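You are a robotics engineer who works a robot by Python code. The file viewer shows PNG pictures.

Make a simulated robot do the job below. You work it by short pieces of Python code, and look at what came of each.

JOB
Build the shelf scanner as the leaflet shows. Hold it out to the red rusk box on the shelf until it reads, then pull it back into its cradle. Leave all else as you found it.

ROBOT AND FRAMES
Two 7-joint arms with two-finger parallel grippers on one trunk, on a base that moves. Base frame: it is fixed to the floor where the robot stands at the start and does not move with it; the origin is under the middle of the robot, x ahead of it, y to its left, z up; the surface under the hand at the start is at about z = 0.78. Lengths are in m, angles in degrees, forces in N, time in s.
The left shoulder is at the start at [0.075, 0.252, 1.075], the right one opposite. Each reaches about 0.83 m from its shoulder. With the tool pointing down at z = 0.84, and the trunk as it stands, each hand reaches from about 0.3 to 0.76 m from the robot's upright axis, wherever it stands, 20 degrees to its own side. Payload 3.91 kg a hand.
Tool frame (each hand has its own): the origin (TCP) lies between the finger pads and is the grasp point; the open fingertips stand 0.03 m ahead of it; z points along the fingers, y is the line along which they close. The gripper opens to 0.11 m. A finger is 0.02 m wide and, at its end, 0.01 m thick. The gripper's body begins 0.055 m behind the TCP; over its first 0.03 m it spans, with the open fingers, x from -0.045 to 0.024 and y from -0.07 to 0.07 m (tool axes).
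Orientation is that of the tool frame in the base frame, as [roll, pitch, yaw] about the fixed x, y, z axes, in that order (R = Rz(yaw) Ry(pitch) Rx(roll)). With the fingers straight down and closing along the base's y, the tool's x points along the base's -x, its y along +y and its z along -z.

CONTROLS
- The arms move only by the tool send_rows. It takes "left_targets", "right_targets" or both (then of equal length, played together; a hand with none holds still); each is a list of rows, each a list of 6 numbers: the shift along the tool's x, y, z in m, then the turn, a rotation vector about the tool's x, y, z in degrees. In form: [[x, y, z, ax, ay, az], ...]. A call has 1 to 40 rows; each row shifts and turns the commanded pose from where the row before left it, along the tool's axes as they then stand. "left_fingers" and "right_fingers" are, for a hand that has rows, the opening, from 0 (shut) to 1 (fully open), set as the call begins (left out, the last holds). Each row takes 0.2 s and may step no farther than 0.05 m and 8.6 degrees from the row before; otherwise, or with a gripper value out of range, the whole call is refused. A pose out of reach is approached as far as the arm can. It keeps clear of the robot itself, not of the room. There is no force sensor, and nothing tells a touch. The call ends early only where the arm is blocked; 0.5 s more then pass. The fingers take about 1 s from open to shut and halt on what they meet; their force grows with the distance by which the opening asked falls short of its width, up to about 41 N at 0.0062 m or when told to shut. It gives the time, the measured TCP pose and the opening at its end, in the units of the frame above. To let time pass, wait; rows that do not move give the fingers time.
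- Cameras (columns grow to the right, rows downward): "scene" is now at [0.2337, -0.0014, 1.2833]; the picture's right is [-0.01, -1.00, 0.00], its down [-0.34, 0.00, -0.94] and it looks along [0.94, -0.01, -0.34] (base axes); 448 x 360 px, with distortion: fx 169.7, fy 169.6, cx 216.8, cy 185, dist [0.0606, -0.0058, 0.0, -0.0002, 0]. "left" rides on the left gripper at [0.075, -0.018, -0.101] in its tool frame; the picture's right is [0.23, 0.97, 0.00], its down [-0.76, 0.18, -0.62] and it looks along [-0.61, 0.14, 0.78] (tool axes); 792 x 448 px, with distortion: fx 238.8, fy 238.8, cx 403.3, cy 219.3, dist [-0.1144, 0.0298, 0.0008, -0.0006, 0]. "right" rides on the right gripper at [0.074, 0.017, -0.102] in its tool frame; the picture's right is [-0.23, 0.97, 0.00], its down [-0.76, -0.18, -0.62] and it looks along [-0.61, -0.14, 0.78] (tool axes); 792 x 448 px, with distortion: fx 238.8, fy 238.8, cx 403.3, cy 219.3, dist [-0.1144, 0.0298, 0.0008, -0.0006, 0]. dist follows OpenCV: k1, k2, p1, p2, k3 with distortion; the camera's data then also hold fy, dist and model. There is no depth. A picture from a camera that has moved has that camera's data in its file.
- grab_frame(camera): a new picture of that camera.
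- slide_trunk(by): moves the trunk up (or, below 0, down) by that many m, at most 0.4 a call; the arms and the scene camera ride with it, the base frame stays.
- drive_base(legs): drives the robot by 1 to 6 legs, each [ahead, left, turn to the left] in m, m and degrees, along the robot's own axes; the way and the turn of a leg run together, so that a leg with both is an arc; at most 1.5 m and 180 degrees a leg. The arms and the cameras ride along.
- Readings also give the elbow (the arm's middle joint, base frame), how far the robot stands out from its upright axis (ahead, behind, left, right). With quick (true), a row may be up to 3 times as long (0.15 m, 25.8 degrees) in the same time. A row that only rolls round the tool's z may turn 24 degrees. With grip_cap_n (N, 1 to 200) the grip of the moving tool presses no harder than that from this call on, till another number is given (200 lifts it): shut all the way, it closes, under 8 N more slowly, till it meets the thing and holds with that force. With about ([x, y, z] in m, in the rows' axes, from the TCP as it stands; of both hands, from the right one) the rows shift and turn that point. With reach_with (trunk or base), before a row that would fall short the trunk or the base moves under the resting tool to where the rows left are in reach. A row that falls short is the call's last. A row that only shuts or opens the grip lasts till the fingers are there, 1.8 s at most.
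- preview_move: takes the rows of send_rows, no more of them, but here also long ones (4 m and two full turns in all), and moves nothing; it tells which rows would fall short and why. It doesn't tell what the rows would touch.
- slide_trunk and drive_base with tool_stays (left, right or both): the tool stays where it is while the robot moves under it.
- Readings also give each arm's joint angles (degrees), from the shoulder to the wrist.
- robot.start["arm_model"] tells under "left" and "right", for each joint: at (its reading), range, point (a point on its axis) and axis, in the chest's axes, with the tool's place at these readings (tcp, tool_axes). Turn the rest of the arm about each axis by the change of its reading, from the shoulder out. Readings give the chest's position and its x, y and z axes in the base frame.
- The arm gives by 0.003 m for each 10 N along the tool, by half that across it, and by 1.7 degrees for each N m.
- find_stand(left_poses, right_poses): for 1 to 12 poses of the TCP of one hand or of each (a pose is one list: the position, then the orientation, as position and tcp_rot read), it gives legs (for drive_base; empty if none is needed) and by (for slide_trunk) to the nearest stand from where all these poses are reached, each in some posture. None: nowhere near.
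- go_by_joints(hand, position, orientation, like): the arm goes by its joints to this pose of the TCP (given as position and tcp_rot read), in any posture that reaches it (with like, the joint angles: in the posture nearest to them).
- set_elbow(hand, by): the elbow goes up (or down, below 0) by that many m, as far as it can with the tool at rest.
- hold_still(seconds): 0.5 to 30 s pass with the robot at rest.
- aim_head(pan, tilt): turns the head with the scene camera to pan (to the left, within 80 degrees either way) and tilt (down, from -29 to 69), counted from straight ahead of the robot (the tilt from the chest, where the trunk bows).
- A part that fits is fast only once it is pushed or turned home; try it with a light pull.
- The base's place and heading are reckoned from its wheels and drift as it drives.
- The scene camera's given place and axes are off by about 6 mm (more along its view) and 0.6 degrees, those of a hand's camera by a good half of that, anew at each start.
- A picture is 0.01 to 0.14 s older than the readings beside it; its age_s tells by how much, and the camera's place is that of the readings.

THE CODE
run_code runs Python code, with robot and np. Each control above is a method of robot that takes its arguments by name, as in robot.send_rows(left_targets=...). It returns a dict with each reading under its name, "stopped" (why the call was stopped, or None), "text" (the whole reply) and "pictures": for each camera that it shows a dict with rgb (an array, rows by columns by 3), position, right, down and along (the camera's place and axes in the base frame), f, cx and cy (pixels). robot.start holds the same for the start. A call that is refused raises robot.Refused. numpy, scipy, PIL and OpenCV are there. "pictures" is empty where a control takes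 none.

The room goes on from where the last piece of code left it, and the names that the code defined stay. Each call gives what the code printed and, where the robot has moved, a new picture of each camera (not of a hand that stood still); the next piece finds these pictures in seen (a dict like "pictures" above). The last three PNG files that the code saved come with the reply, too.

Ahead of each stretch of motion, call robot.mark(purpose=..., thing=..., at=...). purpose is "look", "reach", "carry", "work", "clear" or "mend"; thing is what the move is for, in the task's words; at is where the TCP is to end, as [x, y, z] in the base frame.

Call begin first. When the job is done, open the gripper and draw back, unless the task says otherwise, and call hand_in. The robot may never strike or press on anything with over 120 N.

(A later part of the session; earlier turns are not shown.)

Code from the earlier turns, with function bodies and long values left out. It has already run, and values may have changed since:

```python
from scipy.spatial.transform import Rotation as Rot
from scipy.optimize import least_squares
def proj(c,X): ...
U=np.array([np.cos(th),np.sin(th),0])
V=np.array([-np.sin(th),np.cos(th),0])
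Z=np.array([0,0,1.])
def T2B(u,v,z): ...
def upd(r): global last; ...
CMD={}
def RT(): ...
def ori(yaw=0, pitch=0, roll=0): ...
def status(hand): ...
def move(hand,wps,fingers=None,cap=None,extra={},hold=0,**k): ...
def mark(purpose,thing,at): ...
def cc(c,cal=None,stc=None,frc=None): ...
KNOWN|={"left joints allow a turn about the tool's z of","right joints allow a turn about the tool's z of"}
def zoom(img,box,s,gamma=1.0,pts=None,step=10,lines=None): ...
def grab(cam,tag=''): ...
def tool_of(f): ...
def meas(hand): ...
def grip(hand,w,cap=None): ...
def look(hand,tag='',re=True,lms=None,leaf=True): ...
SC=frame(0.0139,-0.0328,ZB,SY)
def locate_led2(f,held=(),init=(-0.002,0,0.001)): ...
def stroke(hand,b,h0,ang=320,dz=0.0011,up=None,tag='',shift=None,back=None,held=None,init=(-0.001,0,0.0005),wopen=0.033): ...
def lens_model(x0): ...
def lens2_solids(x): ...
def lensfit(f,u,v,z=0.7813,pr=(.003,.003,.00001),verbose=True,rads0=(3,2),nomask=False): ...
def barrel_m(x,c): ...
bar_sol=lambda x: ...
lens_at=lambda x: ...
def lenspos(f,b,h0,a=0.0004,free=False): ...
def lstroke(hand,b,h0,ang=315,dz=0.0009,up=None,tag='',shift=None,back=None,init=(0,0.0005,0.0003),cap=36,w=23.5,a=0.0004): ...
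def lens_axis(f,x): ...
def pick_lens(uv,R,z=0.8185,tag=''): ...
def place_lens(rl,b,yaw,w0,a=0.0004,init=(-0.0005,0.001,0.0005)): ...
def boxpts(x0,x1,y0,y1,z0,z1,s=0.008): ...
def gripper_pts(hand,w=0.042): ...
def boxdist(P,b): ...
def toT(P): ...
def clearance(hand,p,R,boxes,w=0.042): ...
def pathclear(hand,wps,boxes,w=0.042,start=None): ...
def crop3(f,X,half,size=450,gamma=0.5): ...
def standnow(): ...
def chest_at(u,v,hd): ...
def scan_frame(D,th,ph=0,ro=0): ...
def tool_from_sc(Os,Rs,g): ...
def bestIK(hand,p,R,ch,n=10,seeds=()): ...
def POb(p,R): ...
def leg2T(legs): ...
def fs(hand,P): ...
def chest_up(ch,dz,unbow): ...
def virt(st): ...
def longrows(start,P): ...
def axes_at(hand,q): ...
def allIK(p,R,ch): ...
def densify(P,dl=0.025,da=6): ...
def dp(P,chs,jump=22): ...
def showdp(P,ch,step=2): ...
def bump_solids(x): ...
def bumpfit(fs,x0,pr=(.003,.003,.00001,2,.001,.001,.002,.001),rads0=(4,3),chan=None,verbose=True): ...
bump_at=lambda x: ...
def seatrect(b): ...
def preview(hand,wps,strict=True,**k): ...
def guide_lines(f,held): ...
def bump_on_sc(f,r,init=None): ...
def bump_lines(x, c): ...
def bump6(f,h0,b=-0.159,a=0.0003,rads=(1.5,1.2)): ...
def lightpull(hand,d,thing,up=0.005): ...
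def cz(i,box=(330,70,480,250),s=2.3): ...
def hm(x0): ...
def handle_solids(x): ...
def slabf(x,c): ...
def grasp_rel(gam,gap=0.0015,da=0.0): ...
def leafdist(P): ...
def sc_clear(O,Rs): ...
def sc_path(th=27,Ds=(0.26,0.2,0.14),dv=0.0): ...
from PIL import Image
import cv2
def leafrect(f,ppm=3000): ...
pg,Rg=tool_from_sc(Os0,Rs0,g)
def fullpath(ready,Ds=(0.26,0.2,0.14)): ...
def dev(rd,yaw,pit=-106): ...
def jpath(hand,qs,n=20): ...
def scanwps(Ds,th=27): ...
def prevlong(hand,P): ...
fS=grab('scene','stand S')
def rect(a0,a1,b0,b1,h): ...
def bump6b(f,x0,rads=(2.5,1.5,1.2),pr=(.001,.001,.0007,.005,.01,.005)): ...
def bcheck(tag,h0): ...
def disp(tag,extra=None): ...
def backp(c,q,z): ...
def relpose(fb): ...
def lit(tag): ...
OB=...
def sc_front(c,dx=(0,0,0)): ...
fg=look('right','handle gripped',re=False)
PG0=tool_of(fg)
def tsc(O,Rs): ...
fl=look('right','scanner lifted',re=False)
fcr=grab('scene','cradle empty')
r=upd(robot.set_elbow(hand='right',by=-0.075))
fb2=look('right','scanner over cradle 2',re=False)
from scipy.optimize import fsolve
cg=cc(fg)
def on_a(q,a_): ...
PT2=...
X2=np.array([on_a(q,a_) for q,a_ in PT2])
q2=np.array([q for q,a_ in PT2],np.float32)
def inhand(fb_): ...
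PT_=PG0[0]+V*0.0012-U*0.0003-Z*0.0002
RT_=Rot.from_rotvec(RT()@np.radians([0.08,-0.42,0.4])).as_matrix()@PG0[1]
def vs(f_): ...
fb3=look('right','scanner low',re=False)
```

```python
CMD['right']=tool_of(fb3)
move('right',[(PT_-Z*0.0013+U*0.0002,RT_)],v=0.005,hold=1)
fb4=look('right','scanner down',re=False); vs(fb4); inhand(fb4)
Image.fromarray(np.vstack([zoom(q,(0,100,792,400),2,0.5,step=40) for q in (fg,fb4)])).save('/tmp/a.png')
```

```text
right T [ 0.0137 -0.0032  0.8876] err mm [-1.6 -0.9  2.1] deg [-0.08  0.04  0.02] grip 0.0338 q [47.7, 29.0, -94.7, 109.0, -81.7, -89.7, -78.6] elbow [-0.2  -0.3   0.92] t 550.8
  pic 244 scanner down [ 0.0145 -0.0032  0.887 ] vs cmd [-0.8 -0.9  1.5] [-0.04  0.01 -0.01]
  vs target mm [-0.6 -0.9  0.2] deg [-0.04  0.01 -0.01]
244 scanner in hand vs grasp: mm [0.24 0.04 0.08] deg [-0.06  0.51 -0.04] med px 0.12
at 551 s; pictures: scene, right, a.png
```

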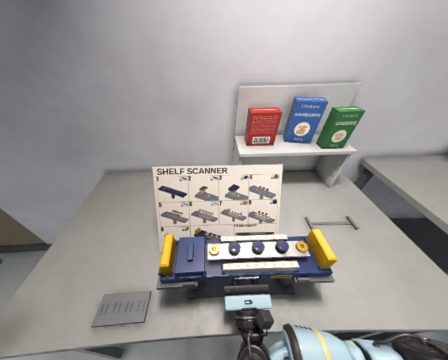

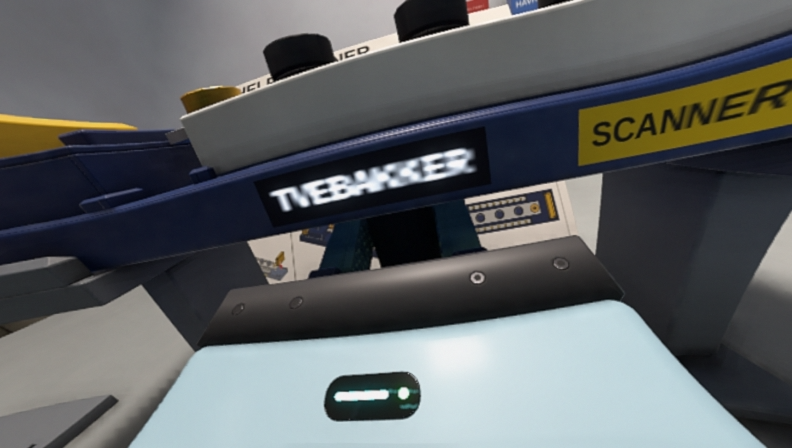

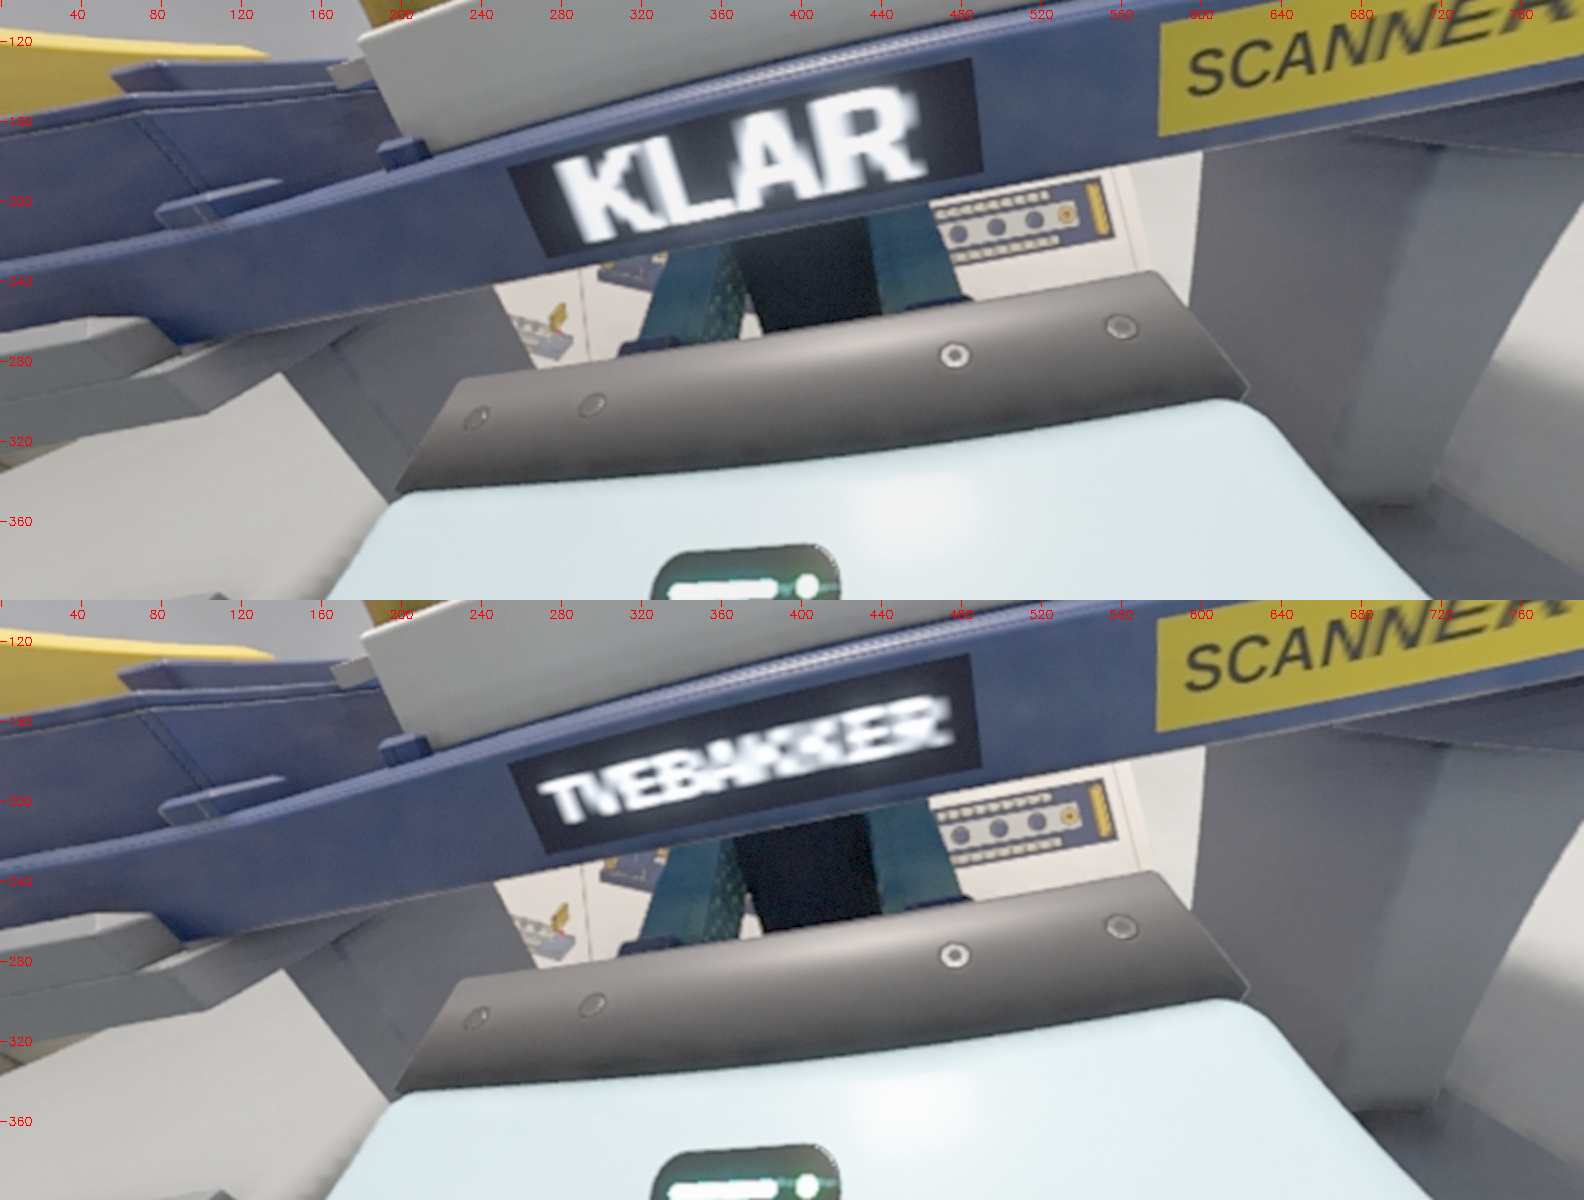

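```python
endp=T2B(-0.115,-0.17,0.893)
mark('clear','shelf scanner',endp)
grip('right',0.06)
fo=look('right','released',re=False); vs(fo)
p,R=CMD['right']
W=[(p-U*0.03-Z*0.002,R),(T2B(-0.078,-0.002,0.883),Rg),(T2B(-0.098,-0.05,0.886),Rg),(endp,Rg)]
print(pathclear('right',W,OB[1:],w=0.06))
preview('right',W,v=0.025); move('right',W,v=0.025)
fe=grab('scene','end'); fre=grab('right','end'); fle=grab('left','end')
Image.fromarray(zoom(fe,(80,70,380,340),4.5,1.0,step=0)).save('/tmp/a.png')
```

```text
right T [ 0.0142 -0.0034  0.8864] err mm [-1.1 -1.1  0.9] deg [-0.02  0.04 -0.17] grip 0.0597 q [47.6, 29.0, -94.7, 108.9, -81.8, -89.7, -78.5] elbow [-0.2  -0.3   0.92] t 551.7
  pic 245 released [ 0.0142 -0.0027  0.8867] vs cmd [-1.1 -0.4  1.2] [-0.    0.   -0.07]
  vs target mm [-0.9 -0.4 -0.1] deg [-0.    0.   -0.07]
[13, 28, 44, 19, 22, 27, 31, 33]
12 rows: every row is in reach
right T [-0.1152 -0.1693  0.8935] err mm [-0.2  0.7  0.5] deg [ 0.03  0.2  -0.05] grip 0.0597 q [39.1, 59.6, -105.7, 124.7, -97.8, -99.5, -65.1] elbow [-0.29 -0.43  1.  ] t 554.6
at 555 s; pictures: scene, right, a.png
```

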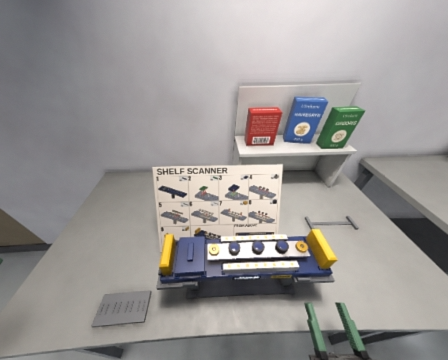

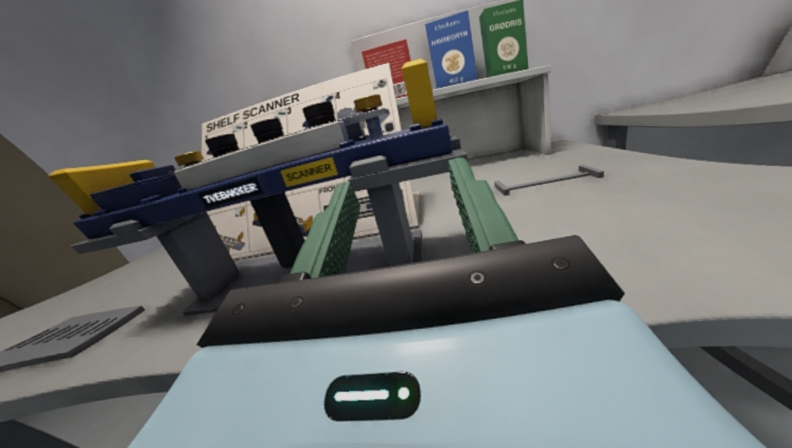

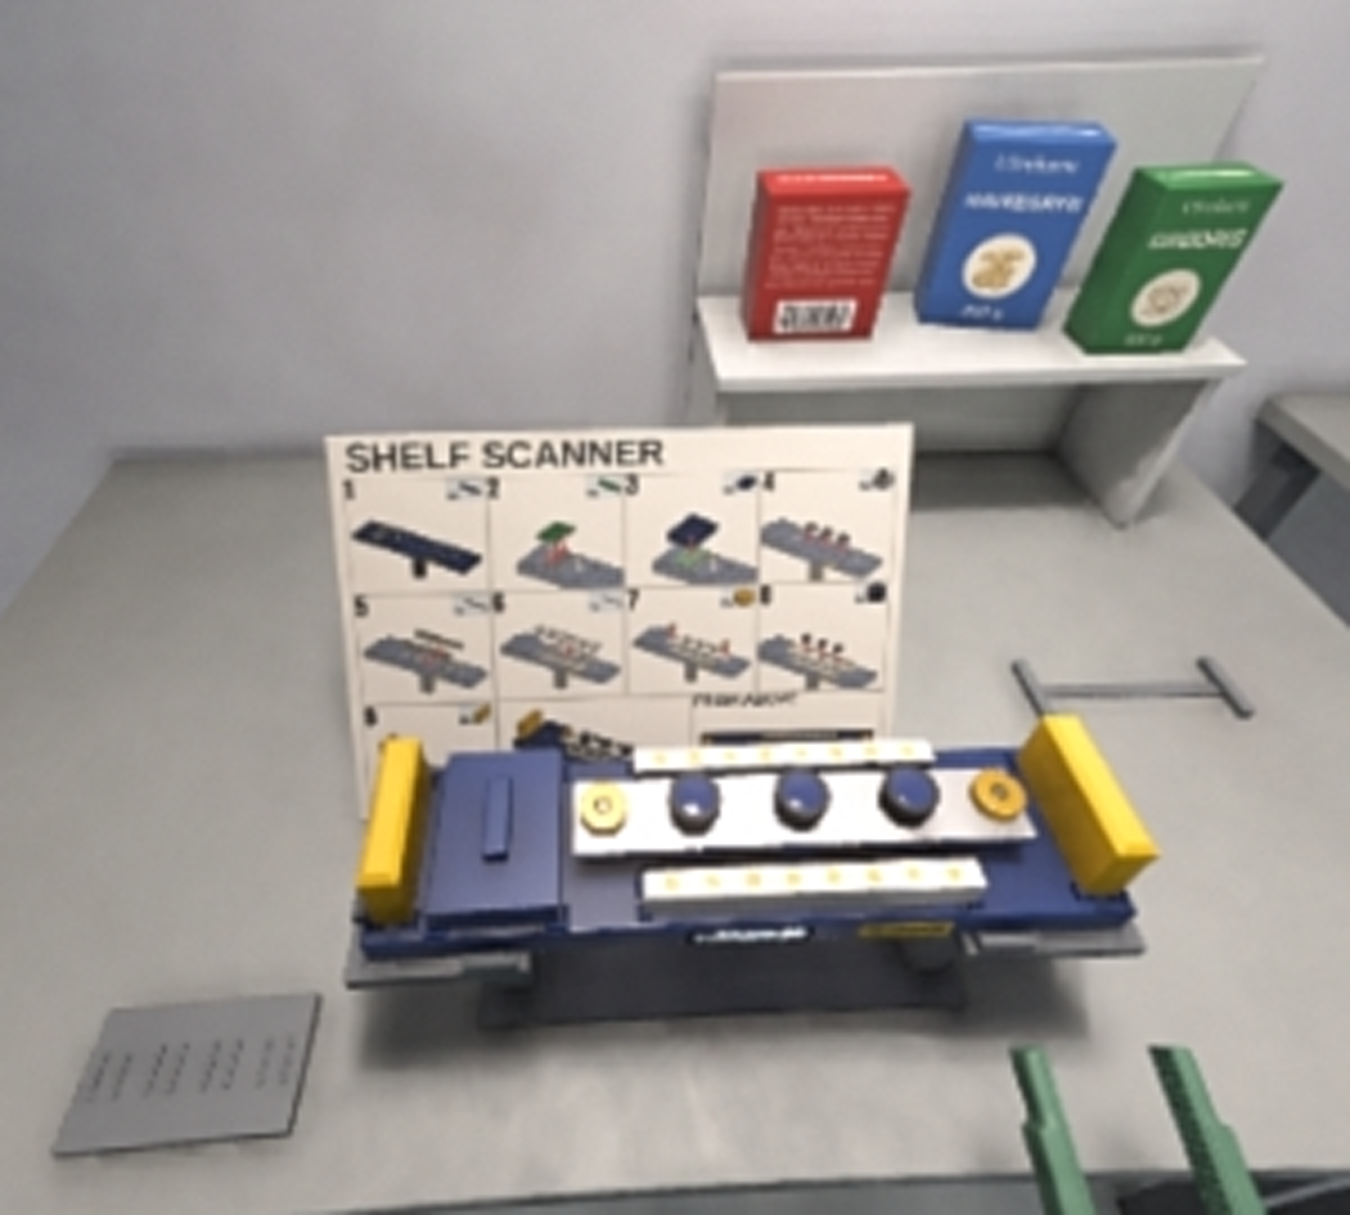

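```python
endp=T2B(-0.14,-0.31,0.90)
mark('clear','shelf scanner',endp)
W=[(endp,ori(180-12,-104))]
preview('right',W); move('right',W,v=0.035)
fe=grab('scene','end 2'); fre=grab('right','end 2')
print(clearance('right',*meas('right'),OB[:2],w=0.06),clearance('left',*meas('left'),OB[:3],w=0.031))
Image.fromarray(np.hstack([zoom(q,(80,70,380,340),2.6,1.0,step=0) for q in (fS,fe)])).save('/tmp/a.png')
Image.fromarray(zoom(fre,(0,60,400,360),3.5,0.7,step=0)).save('/tmp/b.png')
```

```text
5 rows: every row is in reach
right T [-0.1389 -0.3116  0.9011] err mm [ 1.1 -1.6  1.1] deg [-0.05  0.01 -0.01] grip 0.0597 q [36.4, 76.9, -104.7, 123.4, -90.9, -107.4, -47.8] elbow [-0.32 -0.47  1.09] t 556.2
{'fing': 73, 'body': 124, 'wrist': 201, 'cam': 189} {'fing': 245, 'body': 243, 'wrist': 307, 'cam': 283}
at 556 s; pictures: scene, right, a.png, b.png
```

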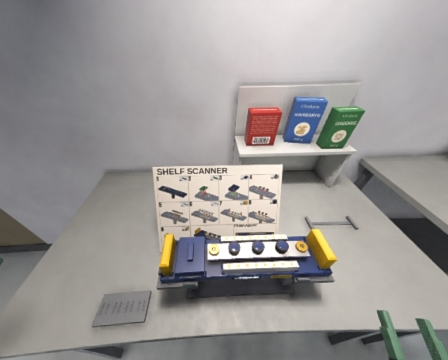

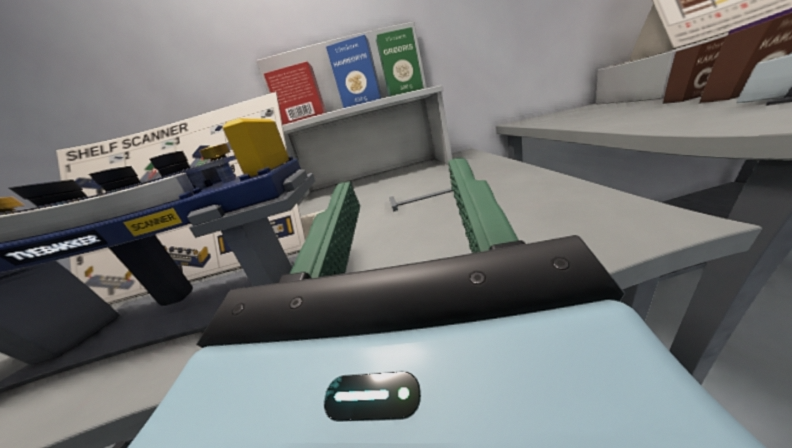

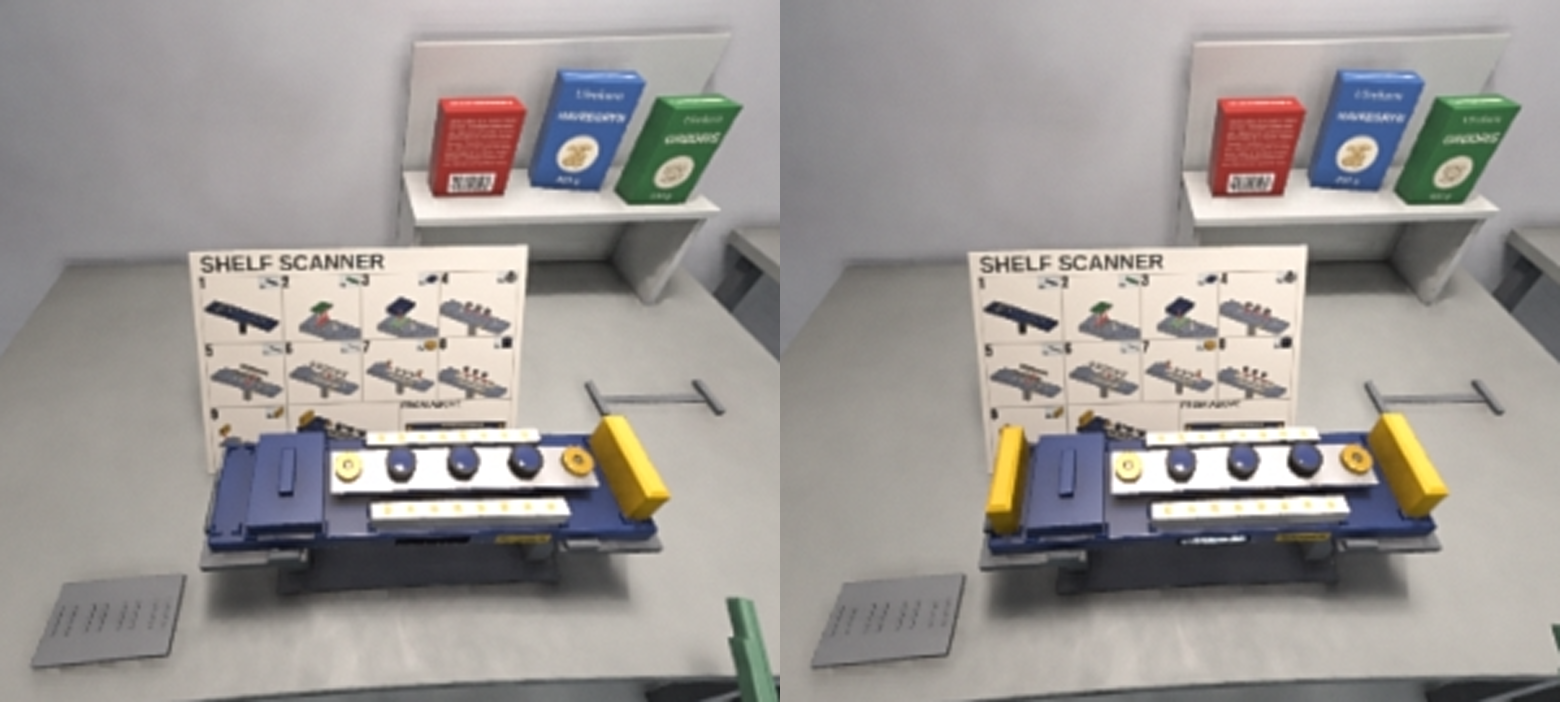

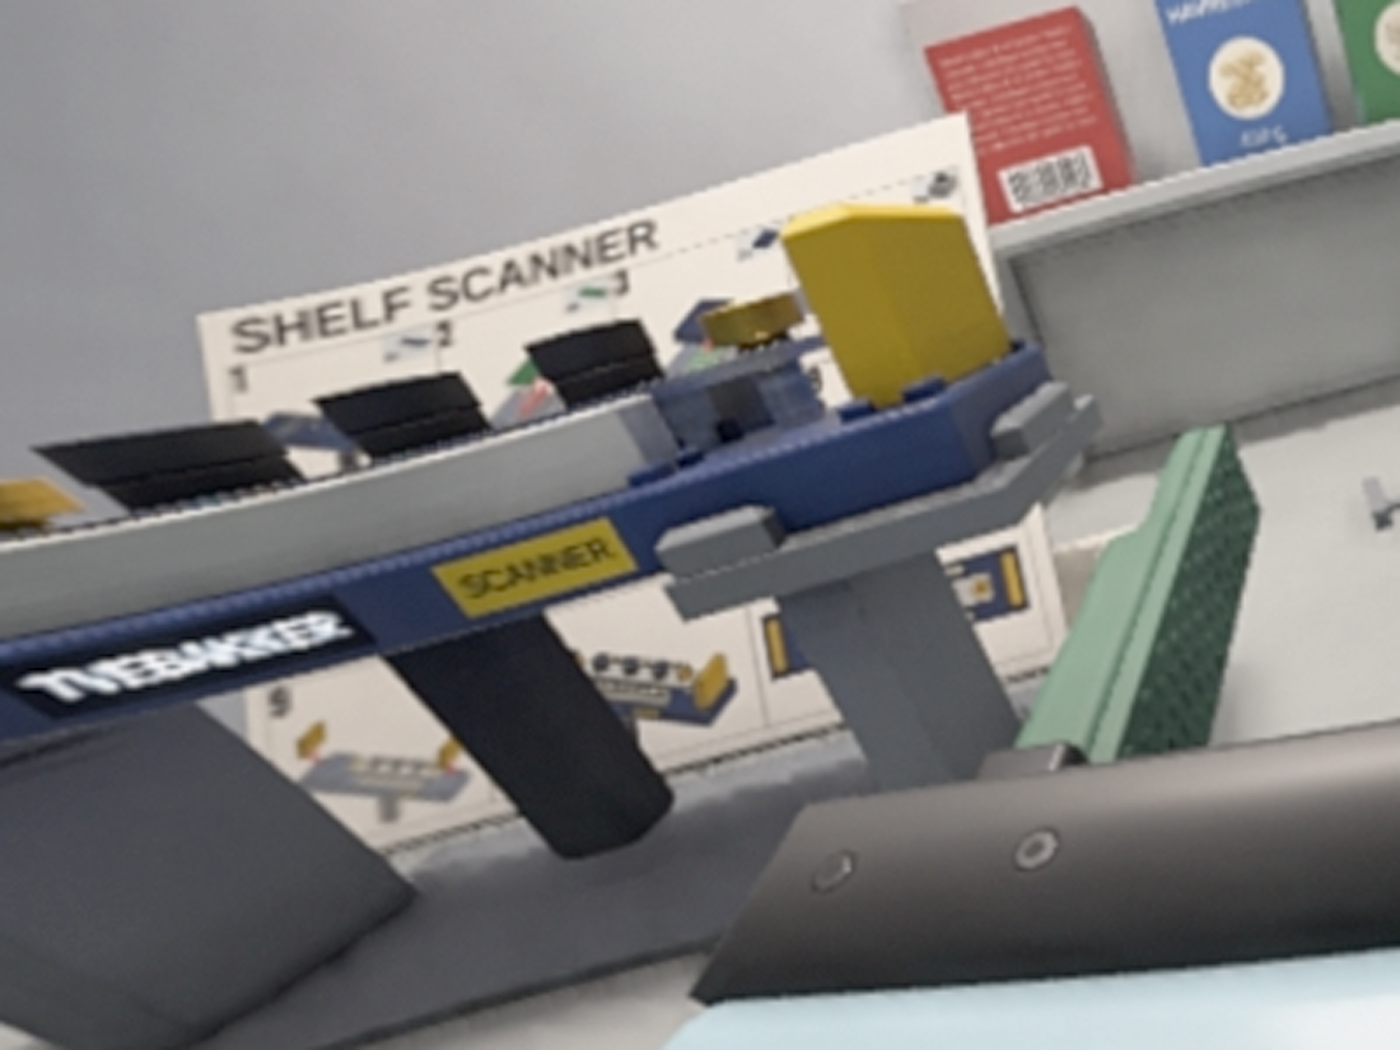

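Request:
hand_in()

```text
Handed in.
```

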